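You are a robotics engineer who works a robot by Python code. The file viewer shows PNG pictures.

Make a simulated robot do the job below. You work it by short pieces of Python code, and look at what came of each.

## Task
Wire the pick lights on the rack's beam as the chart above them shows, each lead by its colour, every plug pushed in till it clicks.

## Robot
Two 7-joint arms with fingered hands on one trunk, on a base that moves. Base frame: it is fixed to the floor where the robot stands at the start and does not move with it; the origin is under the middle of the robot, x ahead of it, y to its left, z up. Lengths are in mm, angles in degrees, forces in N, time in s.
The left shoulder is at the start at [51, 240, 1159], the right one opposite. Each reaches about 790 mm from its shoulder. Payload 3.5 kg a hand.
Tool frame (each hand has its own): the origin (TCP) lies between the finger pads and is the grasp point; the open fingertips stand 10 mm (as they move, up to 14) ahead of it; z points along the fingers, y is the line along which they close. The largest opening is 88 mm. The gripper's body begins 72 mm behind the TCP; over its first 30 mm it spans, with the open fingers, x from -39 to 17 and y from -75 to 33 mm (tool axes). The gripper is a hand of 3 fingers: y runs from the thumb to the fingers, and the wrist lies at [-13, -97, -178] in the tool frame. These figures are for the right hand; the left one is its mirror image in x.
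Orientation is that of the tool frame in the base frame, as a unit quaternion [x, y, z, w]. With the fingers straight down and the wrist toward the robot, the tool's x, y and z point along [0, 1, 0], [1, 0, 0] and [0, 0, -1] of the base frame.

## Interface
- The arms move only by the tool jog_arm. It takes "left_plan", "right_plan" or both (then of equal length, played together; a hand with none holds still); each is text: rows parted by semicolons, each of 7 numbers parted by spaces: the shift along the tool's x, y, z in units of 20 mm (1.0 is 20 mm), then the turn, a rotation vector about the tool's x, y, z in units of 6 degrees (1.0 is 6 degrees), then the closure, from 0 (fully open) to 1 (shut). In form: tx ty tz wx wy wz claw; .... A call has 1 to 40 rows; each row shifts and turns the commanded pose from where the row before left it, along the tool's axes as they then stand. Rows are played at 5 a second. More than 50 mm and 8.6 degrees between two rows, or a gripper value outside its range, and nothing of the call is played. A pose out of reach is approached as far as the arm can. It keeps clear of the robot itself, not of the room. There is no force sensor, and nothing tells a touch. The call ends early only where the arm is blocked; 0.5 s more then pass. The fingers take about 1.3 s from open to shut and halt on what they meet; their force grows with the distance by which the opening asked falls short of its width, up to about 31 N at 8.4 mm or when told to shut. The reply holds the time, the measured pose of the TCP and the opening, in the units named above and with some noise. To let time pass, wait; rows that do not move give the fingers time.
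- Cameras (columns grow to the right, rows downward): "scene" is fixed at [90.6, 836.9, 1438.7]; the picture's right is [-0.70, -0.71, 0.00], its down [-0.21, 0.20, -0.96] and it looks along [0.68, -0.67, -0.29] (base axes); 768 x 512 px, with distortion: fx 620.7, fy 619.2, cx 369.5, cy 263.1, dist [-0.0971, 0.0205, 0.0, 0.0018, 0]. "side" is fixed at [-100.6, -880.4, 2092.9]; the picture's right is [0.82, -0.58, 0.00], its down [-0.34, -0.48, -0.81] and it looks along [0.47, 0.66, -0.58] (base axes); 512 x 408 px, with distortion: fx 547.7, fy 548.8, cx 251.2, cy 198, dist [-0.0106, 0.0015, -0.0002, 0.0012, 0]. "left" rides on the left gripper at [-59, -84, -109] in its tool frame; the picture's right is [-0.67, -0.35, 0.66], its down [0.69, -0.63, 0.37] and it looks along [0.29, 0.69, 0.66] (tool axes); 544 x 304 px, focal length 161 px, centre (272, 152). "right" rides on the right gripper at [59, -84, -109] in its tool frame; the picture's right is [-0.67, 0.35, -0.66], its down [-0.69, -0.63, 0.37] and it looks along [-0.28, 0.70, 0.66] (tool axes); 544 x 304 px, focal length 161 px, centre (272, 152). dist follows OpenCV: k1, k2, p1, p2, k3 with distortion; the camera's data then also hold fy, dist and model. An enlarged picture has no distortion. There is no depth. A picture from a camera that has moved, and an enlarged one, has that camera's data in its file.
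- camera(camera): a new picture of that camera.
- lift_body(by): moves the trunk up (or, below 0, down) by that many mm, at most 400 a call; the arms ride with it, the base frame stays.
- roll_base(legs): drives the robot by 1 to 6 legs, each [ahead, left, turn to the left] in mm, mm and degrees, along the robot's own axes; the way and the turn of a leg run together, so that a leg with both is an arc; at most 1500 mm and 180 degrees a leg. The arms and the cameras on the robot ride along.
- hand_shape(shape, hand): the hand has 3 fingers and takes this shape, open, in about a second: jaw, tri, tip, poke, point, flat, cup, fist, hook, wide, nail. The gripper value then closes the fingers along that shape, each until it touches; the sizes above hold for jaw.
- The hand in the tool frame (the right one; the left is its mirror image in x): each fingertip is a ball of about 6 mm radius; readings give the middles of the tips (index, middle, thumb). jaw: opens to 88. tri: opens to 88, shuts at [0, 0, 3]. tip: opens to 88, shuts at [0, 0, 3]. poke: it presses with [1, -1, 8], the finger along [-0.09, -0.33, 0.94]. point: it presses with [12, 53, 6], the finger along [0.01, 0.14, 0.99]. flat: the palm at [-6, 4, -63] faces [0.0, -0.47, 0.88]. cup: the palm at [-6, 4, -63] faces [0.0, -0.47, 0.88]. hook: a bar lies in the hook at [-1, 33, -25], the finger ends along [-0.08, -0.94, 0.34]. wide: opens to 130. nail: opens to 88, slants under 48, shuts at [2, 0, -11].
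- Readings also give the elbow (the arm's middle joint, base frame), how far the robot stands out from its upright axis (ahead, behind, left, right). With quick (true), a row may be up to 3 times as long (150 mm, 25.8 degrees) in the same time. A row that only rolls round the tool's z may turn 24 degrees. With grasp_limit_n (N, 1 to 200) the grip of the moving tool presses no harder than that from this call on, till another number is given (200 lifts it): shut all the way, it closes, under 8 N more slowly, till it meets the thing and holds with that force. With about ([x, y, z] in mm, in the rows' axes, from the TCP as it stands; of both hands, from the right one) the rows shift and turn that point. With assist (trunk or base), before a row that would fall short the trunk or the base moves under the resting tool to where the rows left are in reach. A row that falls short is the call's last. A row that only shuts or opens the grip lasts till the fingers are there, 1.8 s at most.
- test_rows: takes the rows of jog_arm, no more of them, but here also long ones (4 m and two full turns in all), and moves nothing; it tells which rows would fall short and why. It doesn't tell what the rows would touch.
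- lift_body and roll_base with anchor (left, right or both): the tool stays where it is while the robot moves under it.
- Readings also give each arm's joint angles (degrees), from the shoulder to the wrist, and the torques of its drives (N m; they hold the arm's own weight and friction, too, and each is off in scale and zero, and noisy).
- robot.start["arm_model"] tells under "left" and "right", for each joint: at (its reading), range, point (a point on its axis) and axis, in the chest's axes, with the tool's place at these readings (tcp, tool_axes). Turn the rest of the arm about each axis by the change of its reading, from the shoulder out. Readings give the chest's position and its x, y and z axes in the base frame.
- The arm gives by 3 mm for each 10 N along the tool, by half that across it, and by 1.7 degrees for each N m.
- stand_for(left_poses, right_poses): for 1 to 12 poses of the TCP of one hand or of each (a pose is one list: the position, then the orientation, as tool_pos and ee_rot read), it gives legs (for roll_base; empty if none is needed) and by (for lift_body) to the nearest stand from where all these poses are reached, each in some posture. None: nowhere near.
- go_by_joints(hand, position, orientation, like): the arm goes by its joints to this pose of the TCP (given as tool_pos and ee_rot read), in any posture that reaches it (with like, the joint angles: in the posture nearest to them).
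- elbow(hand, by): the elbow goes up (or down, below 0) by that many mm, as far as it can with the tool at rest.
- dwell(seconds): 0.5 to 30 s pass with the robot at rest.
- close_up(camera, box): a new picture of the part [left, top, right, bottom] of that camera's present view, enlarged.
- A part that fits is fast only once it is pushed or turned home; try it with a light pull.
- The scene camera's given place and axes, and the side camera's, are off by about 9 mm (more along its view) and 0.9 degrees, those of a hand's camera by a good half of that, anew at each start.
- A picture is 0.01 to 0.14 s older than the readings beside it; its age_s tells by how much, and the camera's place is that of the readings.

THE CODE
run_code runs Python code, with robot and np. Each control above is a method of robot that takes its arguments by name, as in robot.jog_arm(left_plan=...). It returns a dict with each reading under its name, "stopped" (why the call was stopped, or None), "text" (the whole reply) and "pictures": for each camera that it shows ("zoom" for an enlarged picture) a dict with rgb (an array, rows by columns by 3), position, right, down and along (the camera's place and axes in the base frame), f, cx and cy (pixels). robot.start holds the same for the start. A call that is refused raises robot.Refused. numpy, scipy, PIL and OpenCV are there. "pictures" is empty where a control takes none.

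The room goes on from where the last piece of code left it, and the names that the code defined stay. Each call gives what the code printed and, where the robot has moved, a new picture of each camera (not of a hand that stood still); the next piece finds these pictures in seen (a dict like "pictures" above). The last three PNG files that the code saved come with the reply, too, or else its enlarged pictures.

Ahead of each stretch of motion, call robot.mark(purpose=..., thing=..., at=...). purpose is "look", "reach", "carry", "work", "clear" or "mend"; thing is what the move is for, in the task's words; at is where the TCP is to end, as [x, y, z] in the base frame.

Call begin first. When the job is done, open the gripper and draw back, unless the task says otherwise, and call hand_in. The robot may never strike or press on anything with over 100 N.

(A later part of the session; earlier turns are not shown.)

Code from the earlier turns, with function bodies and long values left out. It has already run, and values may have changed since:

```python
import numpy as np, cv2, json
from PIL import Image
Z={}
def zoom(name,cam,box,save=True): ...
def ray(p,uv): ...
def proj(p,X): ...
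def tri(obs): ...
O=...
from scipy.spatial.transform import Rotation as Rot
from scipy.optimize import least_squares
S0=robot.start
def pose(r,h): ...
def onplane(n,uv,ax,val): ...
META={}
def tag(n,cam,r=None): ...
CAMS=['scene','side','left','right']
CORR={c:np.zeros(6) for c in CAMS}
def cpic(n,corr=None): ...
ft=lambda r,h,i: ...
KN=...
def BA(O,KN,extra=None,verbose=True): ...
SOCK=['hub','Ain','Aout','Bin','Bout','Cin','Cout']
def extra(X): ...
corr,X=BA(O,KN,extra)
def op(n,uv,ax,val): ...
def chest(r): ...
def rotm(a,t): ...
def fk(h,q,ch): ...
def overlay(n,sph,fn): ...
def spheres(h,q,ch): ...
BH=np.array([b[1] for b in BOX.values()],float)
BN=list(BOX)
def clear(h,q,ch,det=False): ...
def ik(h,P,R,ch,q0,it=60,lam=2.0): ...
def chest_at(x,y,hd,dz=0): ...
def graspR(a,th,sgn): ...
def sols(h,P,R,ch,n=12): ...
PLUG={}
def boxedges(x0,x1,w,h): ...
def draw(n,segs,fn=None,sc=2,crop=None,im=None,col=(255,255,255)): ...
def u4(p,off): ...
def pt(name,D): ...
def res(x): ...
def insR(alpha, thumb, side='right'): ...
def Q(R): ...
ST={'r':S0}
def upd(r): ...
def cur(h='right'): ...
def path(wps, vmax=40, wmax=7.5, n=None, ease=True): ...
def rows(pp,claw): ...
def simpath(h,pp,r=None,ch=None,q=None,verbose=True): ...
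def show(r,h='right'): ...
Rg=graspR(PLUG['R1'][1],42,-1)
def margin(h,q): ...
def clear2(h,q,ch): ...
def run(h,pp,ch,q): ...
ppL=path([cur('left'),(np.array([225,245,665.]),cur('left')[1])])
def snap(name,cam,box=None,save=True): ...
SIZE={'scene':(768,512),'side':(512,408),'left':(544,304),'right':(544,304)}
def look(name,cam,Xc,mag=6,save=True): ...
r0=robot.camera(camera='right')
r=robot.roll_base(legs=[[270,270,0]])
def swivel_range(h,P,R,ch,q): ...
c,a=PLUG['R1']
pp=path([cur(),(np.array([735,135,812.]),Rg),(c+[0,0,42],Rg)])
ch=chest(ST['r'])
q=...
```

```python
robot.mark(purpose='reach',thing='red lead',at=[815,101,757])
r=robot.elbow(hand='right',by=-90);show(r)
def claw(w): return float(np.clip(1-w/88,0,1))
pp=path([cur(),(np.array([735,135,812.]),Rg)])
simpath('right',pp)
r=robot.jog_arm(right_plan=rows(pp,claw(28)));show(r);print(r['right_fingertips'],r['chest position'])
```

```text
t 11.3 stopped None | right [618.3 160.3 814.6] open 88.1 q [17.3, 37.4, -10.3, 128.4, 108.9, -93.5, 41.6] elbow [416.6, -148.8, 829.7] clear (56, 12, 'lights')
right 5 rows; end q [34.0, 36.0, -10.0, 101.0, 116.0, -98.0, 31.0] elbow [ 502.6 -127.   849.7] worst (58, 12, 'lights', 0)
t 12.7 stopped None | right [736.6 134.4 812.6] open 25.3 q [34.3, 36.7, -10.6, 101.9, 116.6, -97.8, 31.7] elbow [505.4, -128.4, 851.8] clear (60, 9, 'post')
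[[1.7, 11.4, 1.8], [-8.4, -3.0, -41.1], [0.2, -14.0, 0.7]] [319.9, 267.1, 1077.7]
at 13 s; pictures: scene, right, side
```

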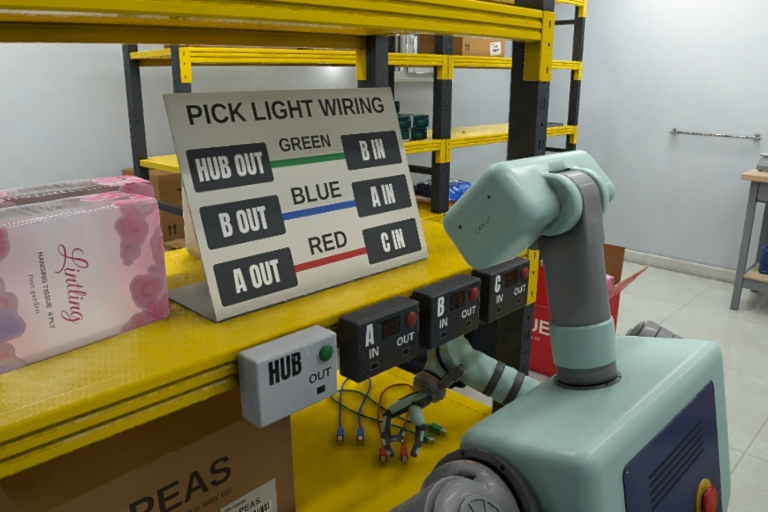

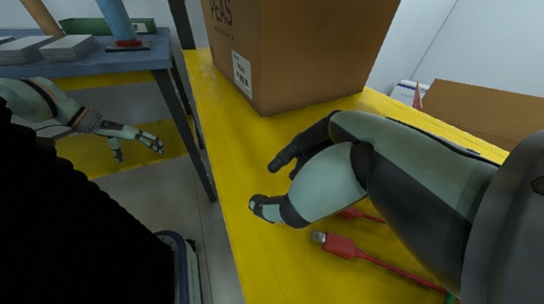

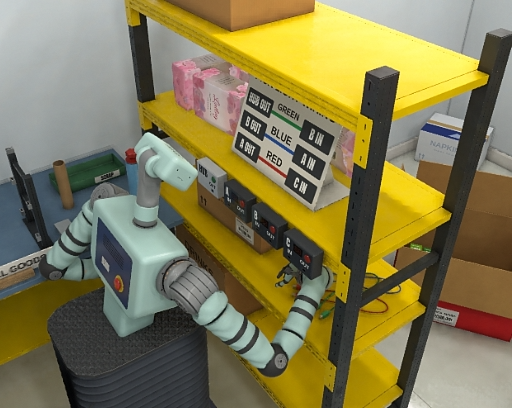

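```python
P,R=cur()
look('m1','scene',(P+c)/2+[0,0,10],6)
look('m2','right',(P+PLUG['R2'][0])/2,3)
look('m3','right',PLUG['R2'][0],6)
for i in range(3):
    Xf=ft(ST['r'],'right',i);print(i,proj(cpic('m1'),Xf),proj(cpic('m2'),Xf))
```

```text
0 [403.8 284.7] [161.6  14.2]
1 [446.9 143.8] [293.6  33.6]
2 [488.5 281.1] [133.9  85.4]
at 13 s; pictures: m1.png, m2.png, m3.png
```

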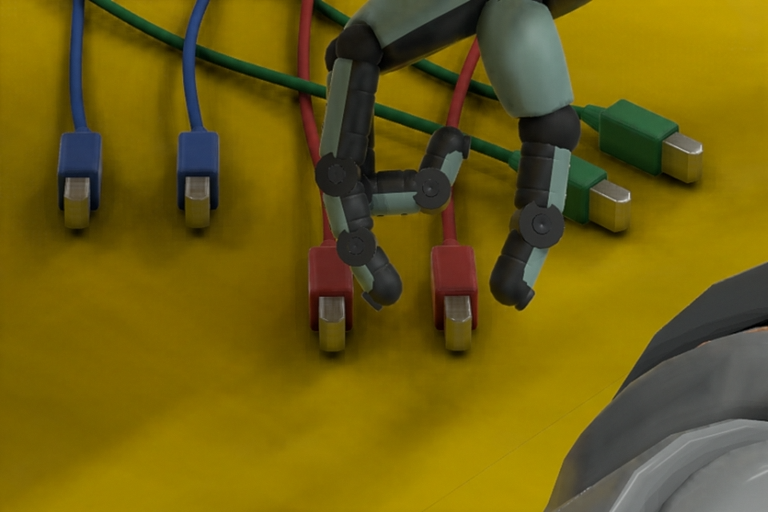

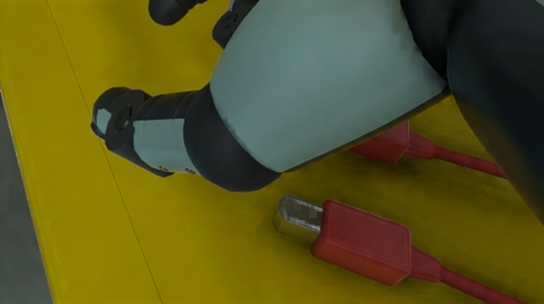

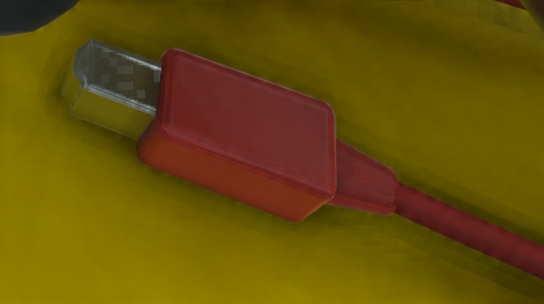

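```python
from scipy.ndimage import map_coordinates, gaussian_filter
DIM=dict(L=25.6,w=13.8,h=15.0,l=13.5,wm=8.0,hm=11.5,c=2.2,wn=3.5,r=1.2)
def plug_edges(P,R,cam,D=None):
    # visible edge samples in the plug frame: point, direction, kind, round offset
    D=D or DIM;L,w,h,l,wm,hm,c,wn,r=[D[k] for k in('L','w','h','l','wm','hm','c','wn','r')]
    C=R.T@(cam-P);E=[];lo=np.array([-L+r,-w/2+r,-h/2+r]);hi=np.array([-r,w/2-r,h/2-r])
    for ax in range(3):
        o=[i for i in range(3) if i!=ax]
        for s0 in(-1,1):
            for s1 in(-1,1):
                p=(lo+hi)/2;p[o[0]]=(hi if s0>0 else lo)[o[0]];p[o[1]]=(hi if s1>0 else lo)[o[1]]
                v=C-p;f0=s0*v[o[0]]>0;f1=s1*v[o[1]]>0
                if f0!=f1:
                    d=np.eye(3)[ax];n=np.cross(d,v);n/=np.linalg.norm(n);n*=np.sign(n[o[0]]*s0+n[o[1]]*s1)
                    for t in np.arange(lo[ax]+.7,hi[ax]-.5,1.4):
                        q=p.copy();q[ax]=t;E.append((q+r*n,d,'b'))
    poly=np.array([[0,-wm/2],[l-c,-wm/2],[l,-wn/2],[l,wn/2],[l-c,wm/2],[0,wm/2]])
    vis=[]
    for i in range(5):
        e=poly[i+1]-poly[i];n=np.array([e[1],-e[0]]);vis.append(n@(C[:2]-poly[i])>0)
    for sz in(-1,1):
        top=sz*C[2]>hm/2
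        for i in range(5):
            if vis[i] or top:
                a=np.array([*poly[i],sz*hm/2]);b=np.array([*poly[i+1],sz*hm/2]);n=np.linalg.norm(b-a);k=max(2,int(n/1.0))
                for t in (np.arange(k)+.5)/k:E.append((a+(b-a)*t,(b-a)/n,'m' if vis[i]!=top else 'c'))
    for i in range(1,5):
        if vis[i-1]!=vis[i]:
            for t in np.arange(-hm/2+.7,hm/2-.5,1.0):E.append((np.array([*poly[i],t]),np.array([0,0,1.]),'m'))
    def hit(p,lo,hi):
        d=C-p;d/=np.linalg.norm(d);p=p+d*0.3
        with np.errstate(divide='ignore',invalid='ignore'): t0=(lo-p)/d;t1=(hi-p)/d
        return np.minimum(t0,t1).max()<np.maximum(t0,t1).min() and np.maximum(t0,t1).min()>0
    out=[]
    for p,d,k in E:
        if k!='b' and hit(p,np.array([-L,-w/2,-h/2]),np.array([0,w/2,h/2])):continue
        if k=='b' and (hit(p,np.array([0,-wm/2-.4,-hm/2-.4]),np.array([l,wm/2+.4,hm/2+.4])) or hit(p,np.array([-L-9,-3.5,-3.5]),np.array([-L,3.5,3.5]))):continue
        out.append((p,d,k))
    return out
def projn(p,Xs):
    d=np.atleast_2d(Xs)-p['position'];z=d@p['along'];return np.stack([p['cx']+p['f']*(d@p['right'])/z,p['cy']+p['f']*(d@p['down'])/z],1),z
_LAB={}
def lab(n):
    if n not in _LAB or _LAB[n][0] is not Z[n]:
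        im=Z[n]['rgb'].astype(np.float32);_LAB[n]=(Z[n],np.stack([gaussian_filter(np.sqrt(im[...,i]+4)*16,0.7) for i in range(3)],-1))
    return _LAB[n][1]
def measure(n,P,R,smm,kinds='bm',mask=None,thr=2.0):
    p=cpic(n);im=lab(n);H,W=im.shape[:2];M=[]
    for q,d,k in plug_edges(P,R,p['position']):
        if k not in kinds:continue
        (a,b),z=projn(p,[P+R@q,P+R@(q+d)]);t=b-a;Lp=np.linalg.norm(t);px=p['f']/z[0]
        if Lp<0.25*px or not(4<a[0]<W-5 and 4<a[1]<H-5):continue
        if mask is not None and mask(P+R@q,p):continue
        t/=Lp;nn=np.array([-t[1],t[0]]);s=max(2.0,smm*px);u=np.arange(-s-1,s+1.01,0.25)
        G=a+u[:,None,None]*nn+np.linspace(-.5,.5,5)[None,:,None]*Lp*t
        v=np.stack([map_coordinates(im[...,i],[G[...,1],G[...,0]],order=1,mode='nearest').mean(1) for i in range(3)],-1)
        g=np.linalg.norm(v[8:]-v[:-8],axis=1)/2;uu=u[4:-4];j=np.argmax(g*np.exp(-0.5*(uu/s)**2))
        if g[j]<thr or j in(0,len(g)-1):continue
        M.append((q,a+uu[j]*nn,nn,1/px))
    return M
def eres(p,P,R,M):
    if not M:return np.zeros(0)
    uv,_=projn(p,P+np.array([m[0] for m in M])@R.T)
    return ((uv-np.array([m[1] for m in M]))*np.array([m[2] for m in M])).sum(1)*np.array([m[3] for m in M])
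def fitplug(ns,P,R,prior=(5,5,5,10,10,10),steps=(2.0,1.2,0.8,0.5,0.4),mask=None,kinds='bm'):
    P0,R0=P.copy(),R.copy();x=np.zeros(6);f=lambda x:(P0+R0@x[:3],R0@Rot.from_rotvec(np.radians(x[3:])).as_matrix())
    pics={n:cpic(n) for n in ns}
    for s in steps:
        Ms={n:measure(n,*f(x),s,kinds,mask) for n in ns}
        sc=max(0.15,s/3)
        def res(x):
            e=np.concatenate([eres(pics[n],*f(x),Ms[n]) for n in ns])/sc
            return np.concatenate([np.sign(e)*np.sqrt(np.log1p(e*e)),x/np.array(prior)])
        x=least_squares(res,x).x
    P,R=f(x);info={n:(len(Ms[n]),round(float(np.median(np.abs(eres(pics[n],P,R,Ms[n])))),2) if Ms[n] else None) for n in ns}
    return P,R,info,Ms
def dots(n,P,R,sc=2,im=None,col=(255,255,255)):
    p=cpic(n)
    if im is None: im=cv2.resize((255*(Z[n]['rgb']/255.)**0.75).astype(np.uint8),None,fx=sc,fy=sc,interpolation=cv2.INTER_CUBIC)
    E=plug_edges(P,R,p['position']);uv,_=projn(p,P+np.array([e[0] for e in E])@R.T)
    for (u,v),e in zip(uv,E): cv2.circle(im,(int(((u+.5)*sc-.5)*16),int(((v+.5)*sc-.5)*16)),18,col if e[2]!='c' else (0,255,255),-1,cv2.LINE_AA,4)
    return im
def tile(n,P,R,half=26,size=420,ctr=(-6,0,0)):
    p=cpic(n);uv,z=projn(p,P+R@np.array(ctr,float));hp=half*p['f']/z[0];sc=size/(2*hp)
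    im=dots(n,P,R,sc);return cv2.getRectSubPix(im,(size,size),(float(uv[0,0]*sc),float(uv[0,1]*sc)))
def sheet(ims,fn,cols=3):
    while len(ims)%cols and len(ims)>cols: ims.append(np.zeros_like(ims[0]))
    Image.fromarray(np.vstack([np.hstack(ims[i:i+cols]) for i in range(0,len(ims),cols)])).save(fn)
def yawR(d): return Rot.from_euler('z',d,degrees=True).as_matrix()
PP={}
for k in PLUG:
    cc,aa=PLUG[k];PP[k]=(np.array([*(cc+aa*14)[:2],756.5]),yawR(np.degrees(np.arctan2(aa[1],aa[0]))))
VIS={'R1':['a2','m1','d3','k1','d1'],'R2':['a2','d3','m3','k1','d1'],'G1':['a2','d3','k1','d2','d1'],'G2':['a2','d3','k1','d2','d1'],'B1':['a3','d1'],'B2':['a3','d3','k1','d1']}
sheet([tile(n,*PP['R2']) for n in VIS['R2']]+[tile('d2',*PP['G2'])],'o1.png')
```

```text
at 13 s; pictures: o1.png
```

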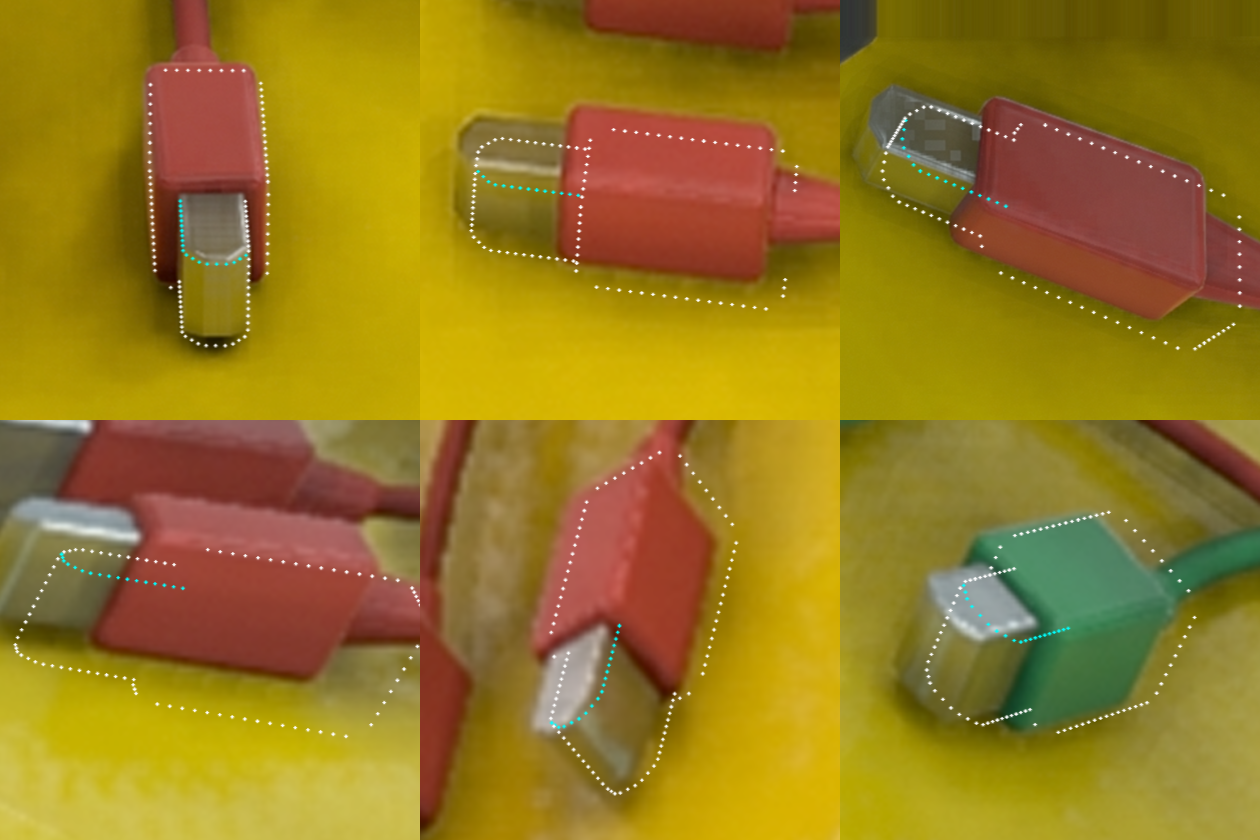

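```python
def colmask(rgb,col):
    f=rgb.astype(np.float32)+2;r,g,b=f[...,0],f[...,1],f[...,2]
    if col=='R': return (r>1.55*g)&(r>1.4*b)&(r>30)
    if col=='G': return (g>1.35*r)&(g>1.1*b)&(g>20)
    return (b>1.35*r)&(b>1.15*g)&(b>25)
def coarse(n,P,R,col,rng=10):
    p=cpic(n);D=DIM;m=colmask(Z[n]['rgb'],col).astype(np.float32)
    V=np.array([[x,y,z] for x in(-D['L']+.3,-.3) for y in(-D['w']/2+.3,D['w']/2-.3) for z in(-D['h']/2+.3,D['h']/2-.3)])
    Vm=np.array([[x,y,z] for x in(0,D['l']-1) for y in(-4,4) for z in(-5.7,5.7)])
    uv,z=projn(p,P+V@R.T);um,_=projn(p,P+Vm@R.T);px=p['f']/z.mean();pad=int(3*px)+2
    o=np.floor(np.vstack([uv,um]).min(0))-pad;sz=(np.ceil(np.vstack([uv,um]).max(0))+pad-o).astype(int)
    T=np.zeros(sz[::-1],np.uint8);cv2.fillConvexPoly(T,cv2.convexHull(((uv-o)*16).astype(np.int32)),1,cv2.LINE_8,4)
    ring=cv2.dilate(T,np.ones((2*int(1.5*px)+1,)*2,np.uint8))
    if (R.T@(p['position']-P))[0]>0: cv2.fillConvexPoly(T,cv2.convexHull(((um-o)*16).astype(np.int32)),0,cv2.LINE_8,4)
    K=(2.0*T-ring).astype(np.float32);s=int(rng*px);B=600+s
    mp=cv2.copyMakeBorder(m-.5,B,B,B,B,cv2.BORDER_CONSTANT,value=0);x0,y0=(o+B-s).astype(int)
    S=cv2.matchTemplate(mp[y0:y0+sz[1]+2*s,x0:x0+sz[0]+2*s],K,cv2.TM_CCORR)
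    j,i=np.unravel_index(S.argmax(),S.shape)
    return P+((i-s)*p['right']+(j-s)*p['down'])/px
EO={}  # (object,picture) -> edge measures
ims=[]
for k in VIS:
    for n in VIS[k]:
        if (k,n) in (('R1','k1'),): continue
        P,R=PP[k];P=coarse(n,P,R,k[0]);P,R,info,Ms=fitplug([n],P,R,prior=(2,2,2,1.5,1.5,1.5),steps=(1.0,0.7,0.5,0.4));EO[(k,n)]=Ms[n];print(k,info,end=' ')
        ims.append(tile(n,P,R,size=240))
sheet(ims,'o1.png',6)
def sockfit(n,Xc,rng=4,dbg=False):
    p=cpic(n);s=0.1;hy,hz=9+rng,7+rng
    ys=np.arange(-hy,hy+s/2,s);zs=np.arange(-hz,hz+s/2,s);Y,Zz=np.meshgrid(ys,zs)
    G=np.stack([np.full(Y.size,Xc[0]),Xc[1]-Y.ravel(),Xc[2]-Zz.ravel()],1);uv,_=projn(p,G)
    g=Z[n]['rgb'].astype(np.float32).mean(2);I=map_coordinates(g,[uv[:,1],uv[:,0]],order=3,mode='nearest').reshape(Y.shape)
    ty,tz=np.meshgrid(np.arange(-9,9+s/2,s),np.arange(-7,7+s/2,s));best=None
    inn=(abs(ty)<6.6)&(abs(tz)<4.75);fr=(abs(ty)<7.15)&(abs(tz)<5.3)
    for T in (np.where(inn,0.1,np.where(fr,1.,0.3)),np.where(inn,0,np.where(fr,1.1,1.))):
        S=cv2.matchTemplate(I.astype(np.float32),gaussian_filter(T,2.5).astype(np.float32),cv2.TM_CCOEFF_NORMED);j,i=np.unravel_index(S.argmax(),S.shape)
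        if best is None or S[j,i]>best[0]:best=(float(S[j,i]),i,j)
    Xn=Xc-np.array([0,best[1]*s-rng,best[2]*s-rng])
    if dbg:
        I=np.clip((I-I.min())/(I.max()-I.min())*255,0,255).astype(np.uint8);I=cv2.cvtColor(I,cv2.COLOR_GRAY2RGB);cx,cy=best[1]+90,best[2]+70
        cv2.rectangle(I,(cx-69,cy-50),(cx+69,cy+50),(255,0,0),1);return proj(p,Xn),best[0],I
    return proj(p,Xn),best[0]
SO={};ims=[]
for k in SOCK:
    for n,uv in O[k]:
        if (k,n) in (('Bin','b2'),('Aout','c3')):continue
        u,sc,I=sockfit(n,op(n,uv,0,X[k][0]),dbg=True);SO[(k,n)]=u;ims.append(I);print(k,n,u-uv,round(sc,2))
sheet(ims,'o2.png',5)
```

```text
R1 {'a2': (96, 0.05)} R1 {'m1': (96, 0.09)} R1 {'d3': (99, 0.12)} R1 {'d1': (93, 0.17)} R2 {'a2': (101, 0.11)} R2 {'d3': (98, 0.12)} R2 {'m3': (90, 0.03)} R2 {'k1': (94, 0.14)} R2 {'d1': (92, 0.16)} G1 {'a2': (94, 0.05)} G1 {'d3': (94, 0.11)} G1 {'k1': (95, 0.13)} G1 {'d2': (95, 0.12)} G1 {'d1': (95, 0.19)} G2 {'a2': (94, 0.06)} G2 {'d3': (95, 0.11)} G2 {'k1': (94, 0.12)} G2 {'d2': (94, 0.12)} G2 {'d1': (95, 0.08)} B1 {'a3': (101, 0.08)} B1 {'d1': (93, 0.08)} B2 {'a3': (102, 0.08)} B2 {'d3': (81, 0.17)} B2 {'k1': (94, 0.16)} B2 {'d1': (92, 0.19)} hub b1 [-0.5 -0.4] 0.98
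hub c1 [-0.4 -0.5] 0.98
hub c3 [-0.4  0.4] 0.98
Ain b1 [-0.  -0.6] 0.93
Ain c1 [-0.3 -0.7] 0.87
Ain c3 [0.1 0.6] 0.91
Aout b2 [ 0.  -1.1] 0.93
Aout c1 [-0.1  0.2] 0.88
Bin c2 [-0.7  0.5] 0.9
Bout b3 [-0.3 -0.8] 0.93
Bout c2 [-0.5 -0.8] 0.88
Cin b3 [-0.5 -0.7] 0.93
Cin c2 [-0.2  0.2] 0.9
Cout b3 [-0.5 -0.7] 0.92
Cout c2 [-0.2  0.2] 0.9
at 13 s; pictures: o1.png, o2.png
```

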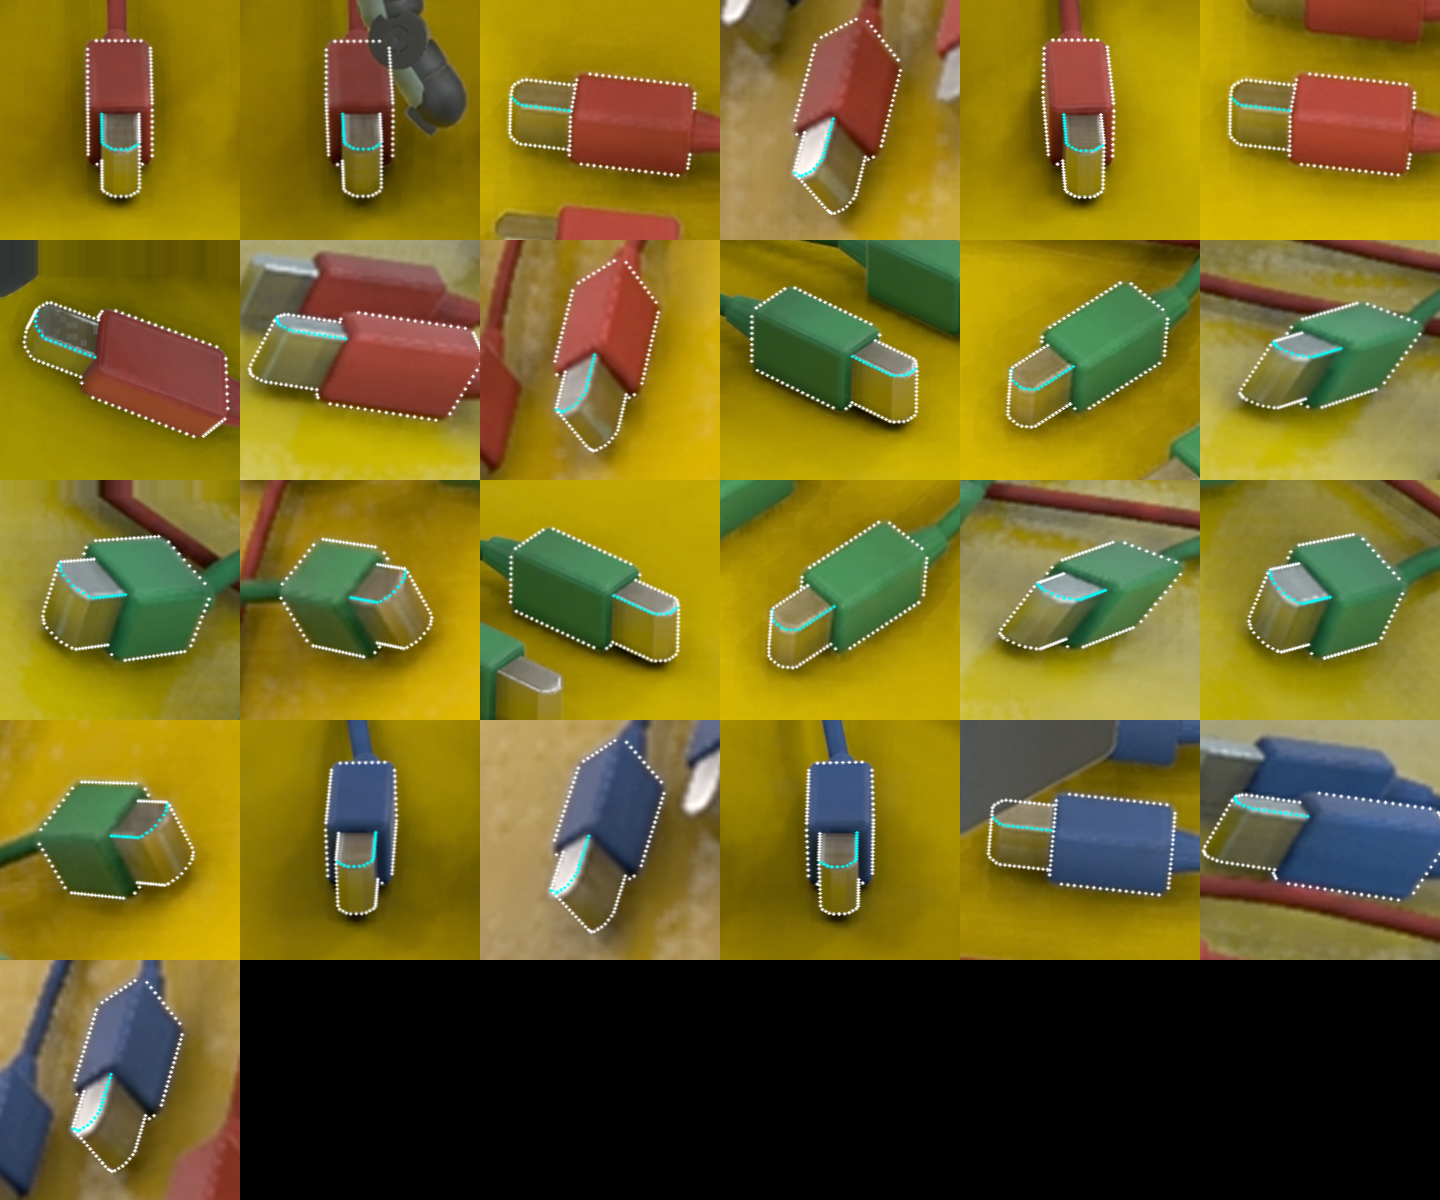

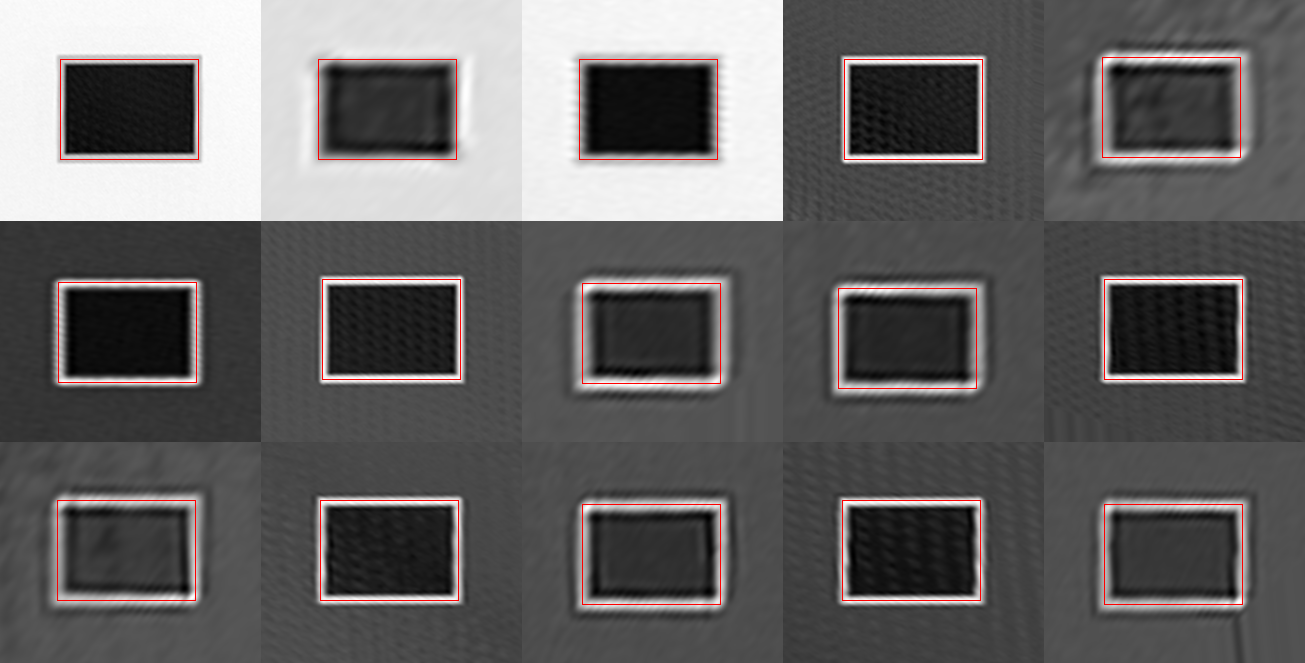

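```python
for n in ('c3','d1','f3','d2','g3','s_left','s_right'): META[n]['r']=S0
P,R=pose(META['m1']['r'],'right')
KN2=KN+[(P+R@np.array([1.2,18.4,2]),'m1',(384,287),1.0),(P+R@np.array([.1,-19.6,1]),'m1',(510,286),1.0),(P+R@np.array([1.2,18.4,2]),'m2',(168,7),1.2)]
SK={k:X[k].copy() for k in SOCK}
FLAT=set(PP)   # objects that stand upright on the shelf
SHZ=[749.0]
def BA2(verbose=True,EO_=None):
    EOx=EO if EO_ is None else EO_
    objs=sorted({k for k,n in EOx});used={n for k,n in EOx}|{n for k,n in SO}|{k[1] for k in KN2}
    sets=sorted({(META[n]['cam'],META[n]['r']['time']) for n in used if META[n]['cam'] in('left','right')})
    ARR={kn:(np.array([m[0] for m in M]),np.array([m[1] for m in M]),np.array([m[2] for m in M]),np.array([m[3] for m in M])) for kn,M in EOx.items() if len(M)>5}
    no,ns=len(objs),len(sets)
    def unpack(x):
        corr={c:x[6*i:6*i+6] for i,c in enumerate(CAMS)};i=24
        ob={k:(PP[k][0]+x[i+6*j:i+6*j+3],Rot.from_rotvec(np.radians(x[i+6*j+3:i+6*j+6])).as_matrix()@PP[k][1]) for j,k in enumerate(objs)};i+=6*no
        sn={s:x[i+6*j:i+6*j+6] for j,s in enumerate(sets)};i+=6*ns
        sk={k:np.array([x[i+7]+x[i+8]*(x[i+j]-150)/1000,x[i+j],x[i+9]]) for j,k in enumerate(SOCK)}
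        return corr,ob,sn,sk,x[i+10]
    def res(x,det=False):
        corr,ob,sn,sk,shz=unpack(x);pics={};r=[];D=[]
        for n in used:
            c=META[n]['cam'];pics[n]=cpic(n,{c:corr[c]+(sn[(c,META[n]['r']['time'])] if c in('left','right') else 0)})
        for (k,n),(q,uv,nn,s) in ARR.items():
            e=((projn(pics[n],ob[k][0]+q@ob[k][1].T)[0]-uv)*nn).sum(1)*s;sg=np.hypot(.15,s.mean()*.5)
            r.append(np.sign(e)*np.sqrt(np.log1p((e/(2*sg))**2))*2*np.sqrt(6/len(e)));D.append((k,n,np.median(np.abs(e))))
        for (k,n),uv in SO.items():
            p=pics[n];d=(sk[k]-p['position'])@p['along'];e=(proj(p,sk[k])-uv)*d/p['f'];r.append(e/np.hypot(.12,.4*d/p['f']));D.append((k,n,np.linalg.norm(e)))
        for Xk,n,uv,s in KN2:
            p=pics[n];d=(Xk-p['position'])@p['along'];e=(proj(p,Xk)-uv)*d/p['f'];r.append(e/s);D.append(('known',n,np.linalg.norm(e)/3))
        for c in CAMS: r.append(corr[c]/((1 if c in('scene','side') else .55)*np.array([6,6,10,.6,.6,.6])))
        for s in sets: r.append(sn[s]/np.array([.4,.4,.4,.08,.08,.08]))
        for k in objs:
            if k in FLAT: r.append([(ob[k][0][2]-shz-7.5)/.2,ob[k][1][2,0]/.01,ob[k][1][2,1]/.01])
        return D if det else np.concatenate(r)
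    x0=np.concatenate([np.concatenate([CORR[c] for c in CAMS]),np.zeros(6*no+6*ns),[SK[k][1] for k in SOCK],[651.5,0,1065.8,SHZ[0]]])
    sol=least_squares(res,x0,max_nfev=15,x_scale='jac');corr,ob,sn,sk,shz=unpack(sol.x)
    CORR.update(corr);PP.update(ob);SK.update(sk);SHZ[0]=shz
    if verbose:
        sd=np.sqrt(np.diag(np.linalg.pinv(sol.jac.T@sol.jac)))
        for i,c in enumerate(CAMS):print(c,np.round(corr[c],2).tolist(),'sd',np.round(sd[6*i:6*i+6],2).tolist())
        for s in sets:print(' ',s,np.round(sn[s],2).tolist())
        print('big',[(k,n,round(float(e),2)) for k,n,e in res(sol.x,True) if e>0.35])
        print('shelf',round(shz,2),'sd',sd[-1].round(2),{k:np.round(v,2).tolist() for k,v in sk.items()})
        for k in objs:print(k,PP[k][0],np.round(Rot.from_matrix(PP[k][1]).as_euler('ZYX',degrees=True),1))
BA2()
```

```text
scene [-3.74, -9.32, 9.24, 0.27, -0.2, 0.33] sd [2.39, 1.25, 1.8, 0.06, 0.11, 0.07]
side [-0.89, 3.09, 4.04, 0.1, 0.35, 0.04] sd [3.36, 2.25, 2.16, 0.07, 0.11, 0.08]
left [1.63, 0.65, -5.22, -0.05, -0.25, 0.0] sd [0.89, 0.84, 0.84, 0.13, 0.12, 0.11]
right [0.32, 0.57, 11.14, -0.2, -0.14, 0.37] sd [0.63, 0.64, 0.65, 0.1, 0.11, 0.09]
  ('left', 0.0) [0.02, 0.01, -0.03, -0.0, -0.01, 0.0]
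  ('right', 0.0) [-0.27, 0.2, -0.0, -0.01, -0.04, -0.0]
  ('right', 7.4) [0.08, 0.15, 0.02, -0.04, 0.01, 0.05]
  ('right', 12.7) [0.2, -0.34, 0.04, 0.04, 0.02, -0.02]
big [('R1', 'd3', 3.24), ('R1', 'd1', 3.42), ('R2', 'a2', 0.36), ('R2', 'd3', 3.49), ('R2', 'm3', 2.44), ('R2', 'k1', 4.26), ('R2', 'd1', 3.08), ('G1', 'a2', 3.1), ('G1', 'd3', 2.54), ('G1', 'k1', 2.86), ('G1', 'd2', 3.67), ('G1', 'd1', 1.8), ('G2', 'a2', 3.11), ('G2', 'd3', 2.5), ('G2', 'k1', 2.54), ('G2', 'd2', 3.04), ('G2', 'd1', 2.9), ('B1', 'a3', 0.64), ('B1', 'd1', 3.75), ('B2', 'a3', 0.37), ('B2', 'd3', 3.2), ('B2', 'k1', 4.49), ('B2', 'd1', 3.44), ('known', 'g1', 0.44), ('known', 'g1', 0.38), ('known', 'g3', 0.78), ('known', 'm1', 0.38), ('known', 'm1', 0.4), ('known', 'm2', 0.4)]
shelf 752.99 sd 0.61 {'hub': [649.74, 383.66, 1066.16], 'Ain': [650.15, 287.64, 1066.16], 'Aout': [650.42, 223.59, 1066.16], 'Bin': [650.78, 137.71, 1066.16], 'Bout': [651.05, 73.46, 1066.16], 'Cin': [651.42, -12.52, 1066.16], 'Cout': [651.69, -76.59, 1066.16]}
B1 [910.5 126.2 760.5] [135.2  -0.3   0.2]
B2 [882.3  97.3 760.5] [135.4  -0.2   0.2]
G1 [784.5   5.3 760.5] [-177.6    0.1    0. ]
G2 [785.9 -34.6 760.4] [-177.4   -0.1    0.1]
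R1 [802.3 114.3 760.5] [135.5  -0.2  -0. ]
R2 [774.3  85.7 760.5] [136.  -0.   0.]
at 13 s; pictures: none, as the robot has not moved
```

```python
def BA2(verbose=True,ks=(30,2)):
    EOx=EO
    objs=sorted({k for k,n in EOx});used={n for k,n in EOx}|{n for k,n in SO}|{k[1] for k in KN2}
    sets=sorted({(META[n]['cam'],META[n]['r']['time']) for n in used if META[n]['cam'] in('left','right')})
    ARR={kn:(np.array([m[0] for m in M]),np.array([m[1] for m in M]),np.array([m[2] for m in M]),np.array([m[3] for m in M])) for kn,M in EOx.items() if len(M)>5}
    no,ns=len(objs),len(sets);KK=[30]
    def unpack(x):
        corr={c:x[6*i:6*i+6] for i,c in enumerate(CAMS)};i=24
        ob={k:(PP[k][0]+x[i+6*j:i+6*j+3],Rot.from_rotvec(np.radians(x[i+6*j+3:i+6*j+6])).as_matrix()@PP[k][1]) for j,k in enumerate(objs)};i+=6*no
        sn={s:x[i+6*j:i+6*j+6] for j,s in enumerate(sets)};i+=6*ns
        sk={k:np.array([x[i+7]+x[i+8]*(x[i+j]-150)/1000,x[i+j],x[i+9]]) for j,k in enumerate(SOCK)}
        return corr,ob,sn,sk,x[i+10]
    def res(x,det=False):
        corr,ob,sn,sk,shz=unpack(x);pics={};r=[];D=[];K=KK[0]
        for n in used:
            c=META[n]['cam'];pics[n]=cpic(n,{c:corr[c]+(sn[(c,META[n]['r']['time'])] if c in('left','right') else 0)})
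        for (k,n),(q,uv,nn,s) in ARR.items():
            e=((projn(pics[n],ob[k][0]+q@ob[k][1].T)[0]-uv)*nn).sum(1)*s;sg=np.hypot(.15,s.mean()*.5)
            r.append(np.sign(e)*np.sqrt(np.log1p((e/(K*sg))**2))*K*np.sqrt(6/len(e)));D.append((k,n,np.median(np.abs(e))))
        for (k,n),uv in SO.items():
            p=pics[n];d=(sk[k]-p['position'])@p['along'];e=(proj(p,sk[k])-uv)*d/p['f'];r.append(e/np.hypot(.12,.4*d/p['f']));D.append((k,n,np.linalg.norm(e)))
        for Xk,n,uv,s in KN2:
            p=pics[n];d=(Xk-p['position'])@p['along'];e=(proj(p,Xk)-uv)*d/p['f'];r.append(e/s);D.append(('known',n,np.linalg.norm(e)/4))
        for c in CAMS: r.append(corr[c]/((1 if c in('scene','side') else .55)*np.array([6,6,10,.6,.6,.6])))
        for s in sets: r.append(sn[s]/np.array([.4,.4,.4,.08,.08,.08]))
        for k in objs:
            if k in FLAT: r.append([(ob[k][0][2]-shz-7.5)/.2,ob[k][1][2,0]/.01,ob[k][1][2,1]/.01])
        return D if det else np.concatenate(r)
    x=np.concatenate([np.concatenate([CORR[c] for c in CAMS]),np.zeros(6*no+6*ns),[SK[k][1] for k in SOCK],[651.5,0,1065.8,SHZ[0]]])
    for K in ks:
        KK[0]=K;sol=least_squares(res,x,max_nfev=12,method='trf',x_scale=1.0);x=sol.x
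    corr,ob,sn,sk,shz=unpack(sol.x);det=res(sol.x,True)
    CORR.update(corr);PP.update(ob);SK.update(sk);SHZ[0]=shz
    if verbose:
        sd=np.sqrt(np.diag(np.linalg.pinv(sol.jac.T@sol.jac)))
        for i,c in enumerate(CAMS):print(c,np.round(corr[c],2).tolist(),'sd',np.round(sd[6*i:6*i+6],2).tolist())
        for s in sets:print(' ',s,np.round(sn[s],2).tolist())
        print('big',[(k,n,round(float(e),2)) for k,n,e in det if e>0.35])
        print('shelf',round(shz,2),'sd',sd[-1].round(2),{k:np.round(v,2).tolist() for k,v in sk.items()})
        for k in objs:print(k,PP[k][0],np.round(Rot.from_matrix(PP[k][1]).as_euler('ZYX',degrees=True),1))
BA2()
```

```text
scene [-3.74, -9.32, 9.24, 0.27, -0.2, 0.33] sd [2.39, 1.25, 1.8, 0.06, 0.11, 0.07]
side [-0.89, 3.09, 4.04, 0.1, 0.35, 0.04] sd [3.36, 2.25, 2.16, 0.07, 0.11, 0.08]
left [1.63, 0.65, -5.22, -0.05, -0.25, 0.0] sd [0.89, 0.84, 0.84, 0.13, 0.12, 0.11]
right [0.32, 0.57, 11.14, -0.2, -0.14, 0.37] sd [0.63, 0.64, 0.65, 0.1, 0.11, 0.09]
  ('left', 0.0) [0.02, 0.01, -0.03, -0.0, -0.01, 0.0]
  ('right', 0.0) [-0.27, 0.2, -0.0, -0.01, -0.04, -0.0]
  ('right', 7.4) [0.08, 0.15, 0.02, -0.04, 0.01, 0.05]
  ('right', 12.7) [0.2, -0.34, 0.04, 0.04, 0.02, -0.02]
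big [('known', 'g3', 0.59)]
shelf 752.99 sd 0.61 {'hub': [649.74, 383.66, 1066.16], 'Ain': [650.15, 287.64, 1066.16], 'Aout': [650.42, 223.59, 1066.16], 'Bin': [650.78, 137.71, 1066.16], 'Bout': [651.05, 73.46, 1066.16], 'Cin': [651.42, -12.52, 1066.16], 'Cout': [651.69, -76.59, 1066.16]}
B1 [910.5 126.2 760.5] [135.2  -0.3   0.2]
B2 [882.3  97.3 760.5] [135.4  -0.2   0.2]
G1 [784.5   5.3 760.5] [-177.6    0.1    0. ]
G2 [785.9 -34.6 760.4] [-177.4   -0.1    0.1]
R1 [802.3 114.3 760.5] [135.5  -0.2  -0. ]
R2 [774.3  85.7 760.5] [136.  -0.   0.]
at 13 s; pictures: none, as the robot has not moved
```

```python
BH[BN.index('shelf')][2]=753
def grasp_pose(Pp,Rp,th,sgn,back=13.5,up=0.7):
    R=graspR(Rp[:,0]*[1,1,0],th,sgn);c=Pp-Rp[:,0]*back+[0,0,up]
    return c-R@np.array([0.8,0,2.0]),R
Pg,Rg=grasp_pose(*PP['R1'],42,-1);print(Pg)
def jog(wps,cl,h='right',test=True,**kw):
    pk={k:kw.pop(k) for k in ('vmax','wmax','n','ease') if k in kw}
    pp=path([cur(h)]+wps,**pk)
    if test: simpath(h,pp)
    if isinstance(cl,tuple): cl=np.linspace(cl[0],cl[1],len(pp))[1:]
    r=robot.jog_arm(**{h+'_plan':rows(pp,cl)},**kw);show(r,h)
    P,R=cur(h);print('   err mm',P-wps[-1][0],'deg',np.degrees(Rot.from_matrix(R@wps[-1][1].T).as_rotvec()))
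    return r
robot.mark(purpose='reach',thing='red lead, first plug',at=Pg.tolist())
r=jog([(Pg+[0,0,20],Rg)],claw(28));print(r['right_fingertips'])
look('n1','scene',Pg+[0,0,8],6)
look('n2','right',Pg+[0,0,8],3)
```

```text
[813.3 103.5 762.1]
right 4 rows; end q [45.0, 33.0, -10.0, 74.0, 119.0, -102.0, 17.0] elbow [ 555.2 -100.4  871.2] worst (41, 8, 'post', 4)
t 13.9 stopped None | right [811.3 104.3 781.1] open 25.6 q [44.3, 32.8, -9.3, 75.7, 118.9, -102.3, 17.2] elbow [555.3, -101.8, 869.5] clear (41, 8, 'post')
   err mm [-2.   0.8 -1. ] deg [ 0.4  0.1 -0.2]
[[-0.4, 19.1, 3.9], [-7.5, -3.1, -40.3], [-0.4, -21.2, 2.5]]
at 14 s; pictures: scene, right, side, n1.png, n2.png
```

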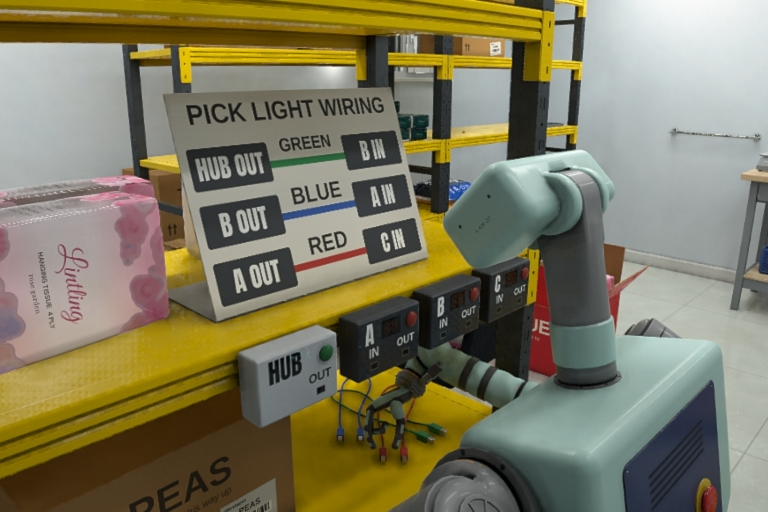

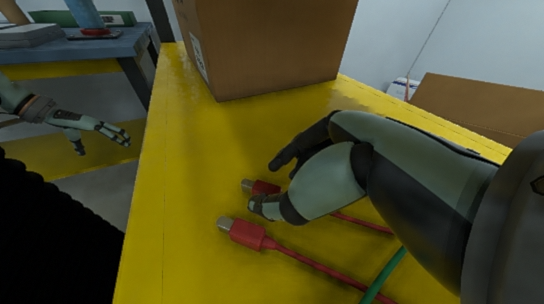

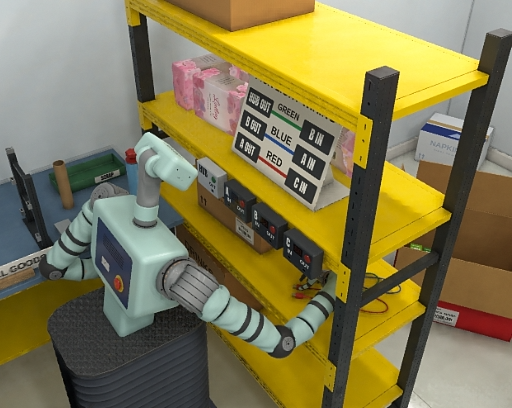

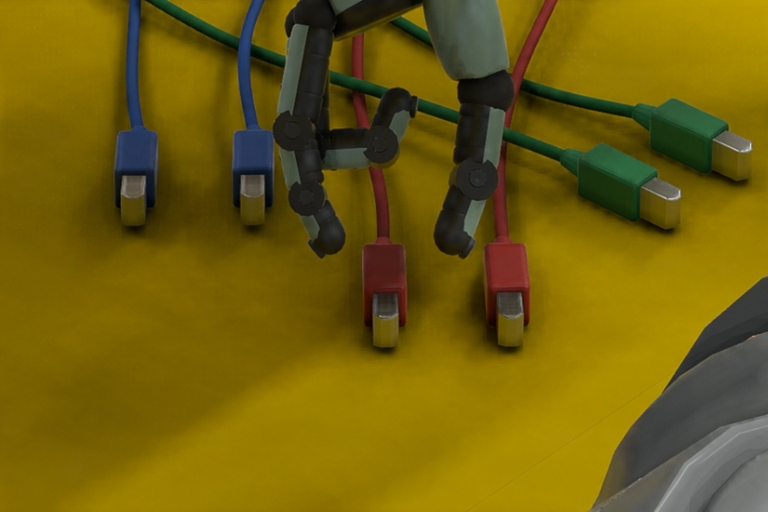

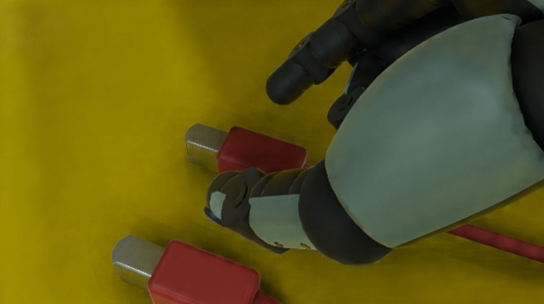

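```python
P,R=cur()
for i in range(5):
    p=robot.camera(camera='right')['pictures']['right'];Rc=np.stack([p['right'],p['down'],p['along']],1)
    print(np.round(R.T@(p['position']-P),2),np.round(Rot.from_matrix(R.T@Rc).as_rotvec(degrees=True),2).tolist(),p['age_s'])
for n in ('d2','k1','k2','m3','n2'):
    p=Z[n];P_,R_=pose(META[n]['r'],'right');Rc=np.stack([p['right'],p['down'],p['along']],1)
    print(n,np.round(R_.T@(p['position']-P_),2),np.round(Rot.from_matrix(R_.T@Rc).as_rotvec(degrees=True),2).tolist())
for i in (0,2): print(proj(cpic('n1'),ft(ST['r'],'right',i)),proj(cpic('n2'),ft(ST['r'],'right',i)))
sheet([tile('n2',*PP['R1']),tile('n2',*PP['R2']),tile('n1',*PP['R1'])],'o1.png')
```

```text
[  57.3  -84.8 -109.2] [-41.71, 46.67, 130.94] 0.083
[  57.3  -84.8 -109.2] [-41.71, 46.67, 130.94] 0.083
[  57.3  -84.8 -109.2] [-41.71, 46.67, 130.94] 0.083
[  57.3  -84.8 -109.2] [-41.71, 46.67, 130.94] 0.083
[  57.3  -84.8 -109.2] [-41.71, 46.67, 130.94] 0.083
d2 [  57.7  -83.  -109.4] [-41.51, 46.86, 130.59]
k1 [  58.5  -83.8 -111.8] [-41.72, 46.79, 130.73]
k2 [  59.6  -84.9 -109.8] [-41.61, 46.68, 131.0]
m3 [  57.8  -85.8 -109.5] [-41.53, 46.81, 130.81]
n2 [  57.3  -84.8 -109.2] [-41.71, 46.67, 130.94]
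[328.1 240.9] [280.1  88.4]
[452.1 236.4] [230.1 196.3]
at 14 s; pictures: o1.png
```

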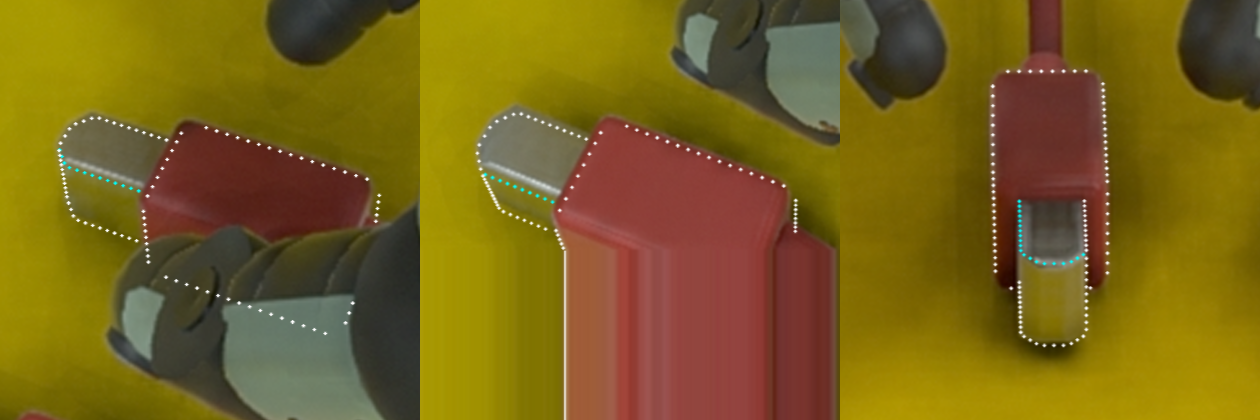

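```python
MT={'right':(np.array([58.5,-84.3,-109.6]),Rot.from_rotvec([-41.62,46.76,130.81],degrees=True).as_matrix())}
def pose_from_pic(p,h='right'):
    Rc=np.stack([p['right'],p['down'],p['along']],1);U,_,Vt=np.linalg.svd(Rc);R=U@Vt@MT[h][1].T
    return p['position']-R@MT[h][0],R
def cur(h='right'):
    if h=='right': return pose_from_pic(robot.camera(camera='right')['pictures']['right'])
    return pose(ST['r'],h)
print(cur()[0])
Rg=graspR(PP['R1'][1][:,0]*[1,1,0],42,-1);Pg=PP['R1'][0]-PP['R1'][1][:,0]*13.5+[0,0,0.7]-Rg@np.array([0,-0.7,3.0]);print(Pg)
r=jog([(Pg,Rg)],claw(28),n=3);print(r['right_fingertips'])
look('n3','scene',Pg,6)
look('n4','right',Pg,4)
```

```text
[811.4 103.2 779.8]
[813.8 103.9 763.4]
right 3 rows; end q [44.0, 31.0, -9.0, 72.0, 117.0, -102.0, 13.0] elbow [553.4 -93.3 865.3] worst (30, 19, 'shelf', 3)
t 14.9 stopped None | right [815.  105.5 765.3] open 25.6 q [44.6, 31.5, -9.5, 72.8, 117.6, -101.8, 14.1] elbow [554.7, -95.7, 867.3] clear (35, 19, 'shelf')
   err mm [1.2 1.  1.5] deg [ 0.1 -0.2  0.2]
[[-0.4, 19.1, 3.9], [-7.5, -3.1, -40.3], [-0.4, -21.2, 2.5]]
at 15 s; pictures: scene, right, side, n3.png, n4.png
```

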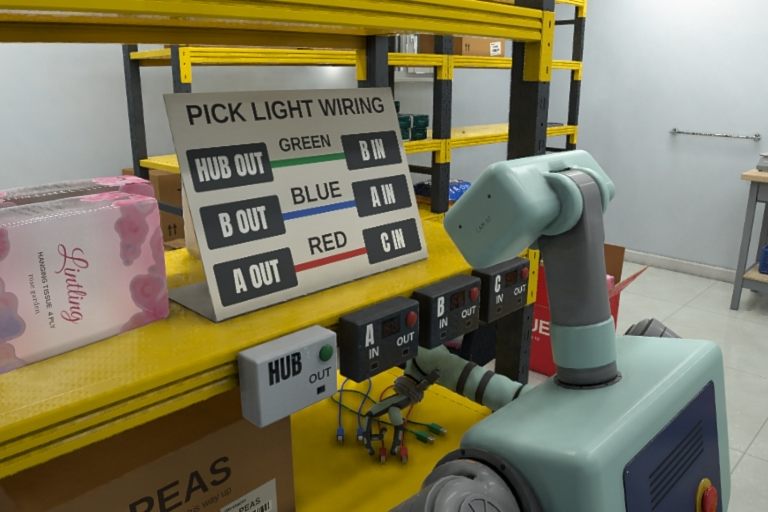

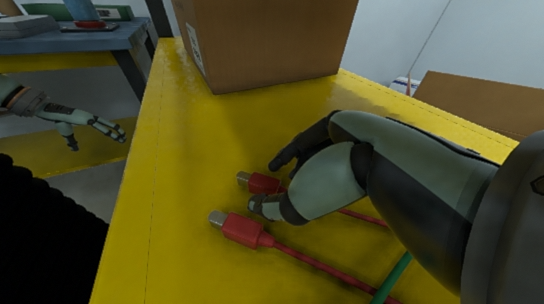

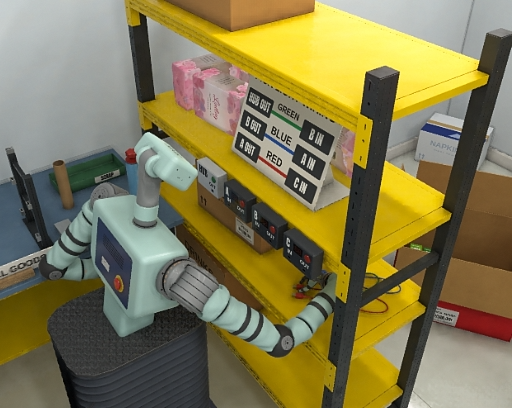

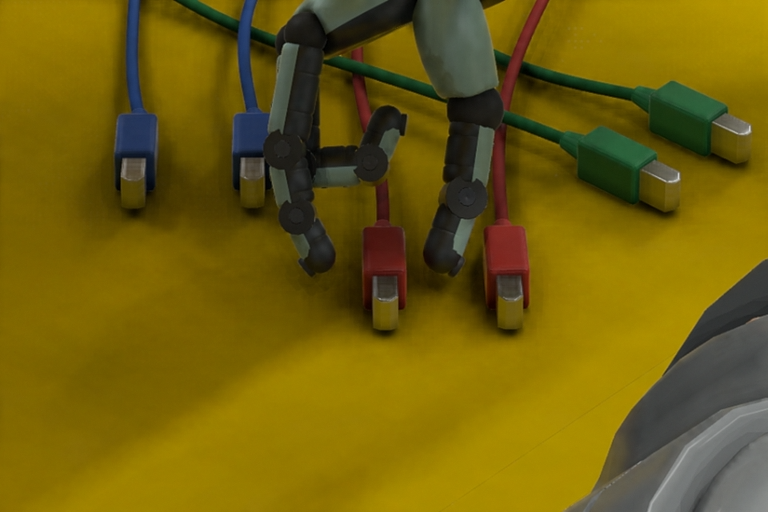

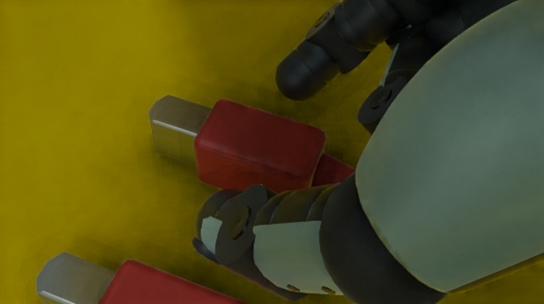

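```python
Pp,Rp=PP['R1'];cen=Pp-Rp[:,0]*13.5
print('centre in n3',proj(cpic('n3'),cen),'n4',proj(cpic('n4'),cen))
P4,R4,info,Ms=fitplug(['n4'],coarse('n4',Pp,Rp,'R',3),Rp,prior=(2,2,2,1,1,1));print(P4-Pp,info)
for k in('R1','R2'):
    n='n2';P2,R2,info,Ms=fitplug([n],coarse(n,*PP[k],'R',2),PP[k][1],prior=(2,2,2,1,1,1));print(k,P2-PP[k][0],info)
Xi,e=tri([(cpic('n3'),(318,256)),(cpic('n4'),(299,77))]);print('index',Rp.T@(Xi-cen),e)
P,R=cur()
for i in(0,2):print(Rp.T@(P+R@np.array(ST['r']['right_fingertips'][i])-cen))
```

```text
centre in n3 [384.  265.7] n4 [263.7 159.4]
[ 0.4  0.8 -0.7] {'n4': (86, 0.05)}
R1 [-0.4  0.8  0.3] {'n2': (81, 0.07)}
R2 [-0.2  1.1  0.4] {'n2': (74, 0.06)}
index [  0.1 -21.7   3.9] [0.1, 0.1]
[  0.2 -21.3   1.3]
[-0.9 19.   2.3]
at 15 s; pictures: none, as the robot has not moved
```

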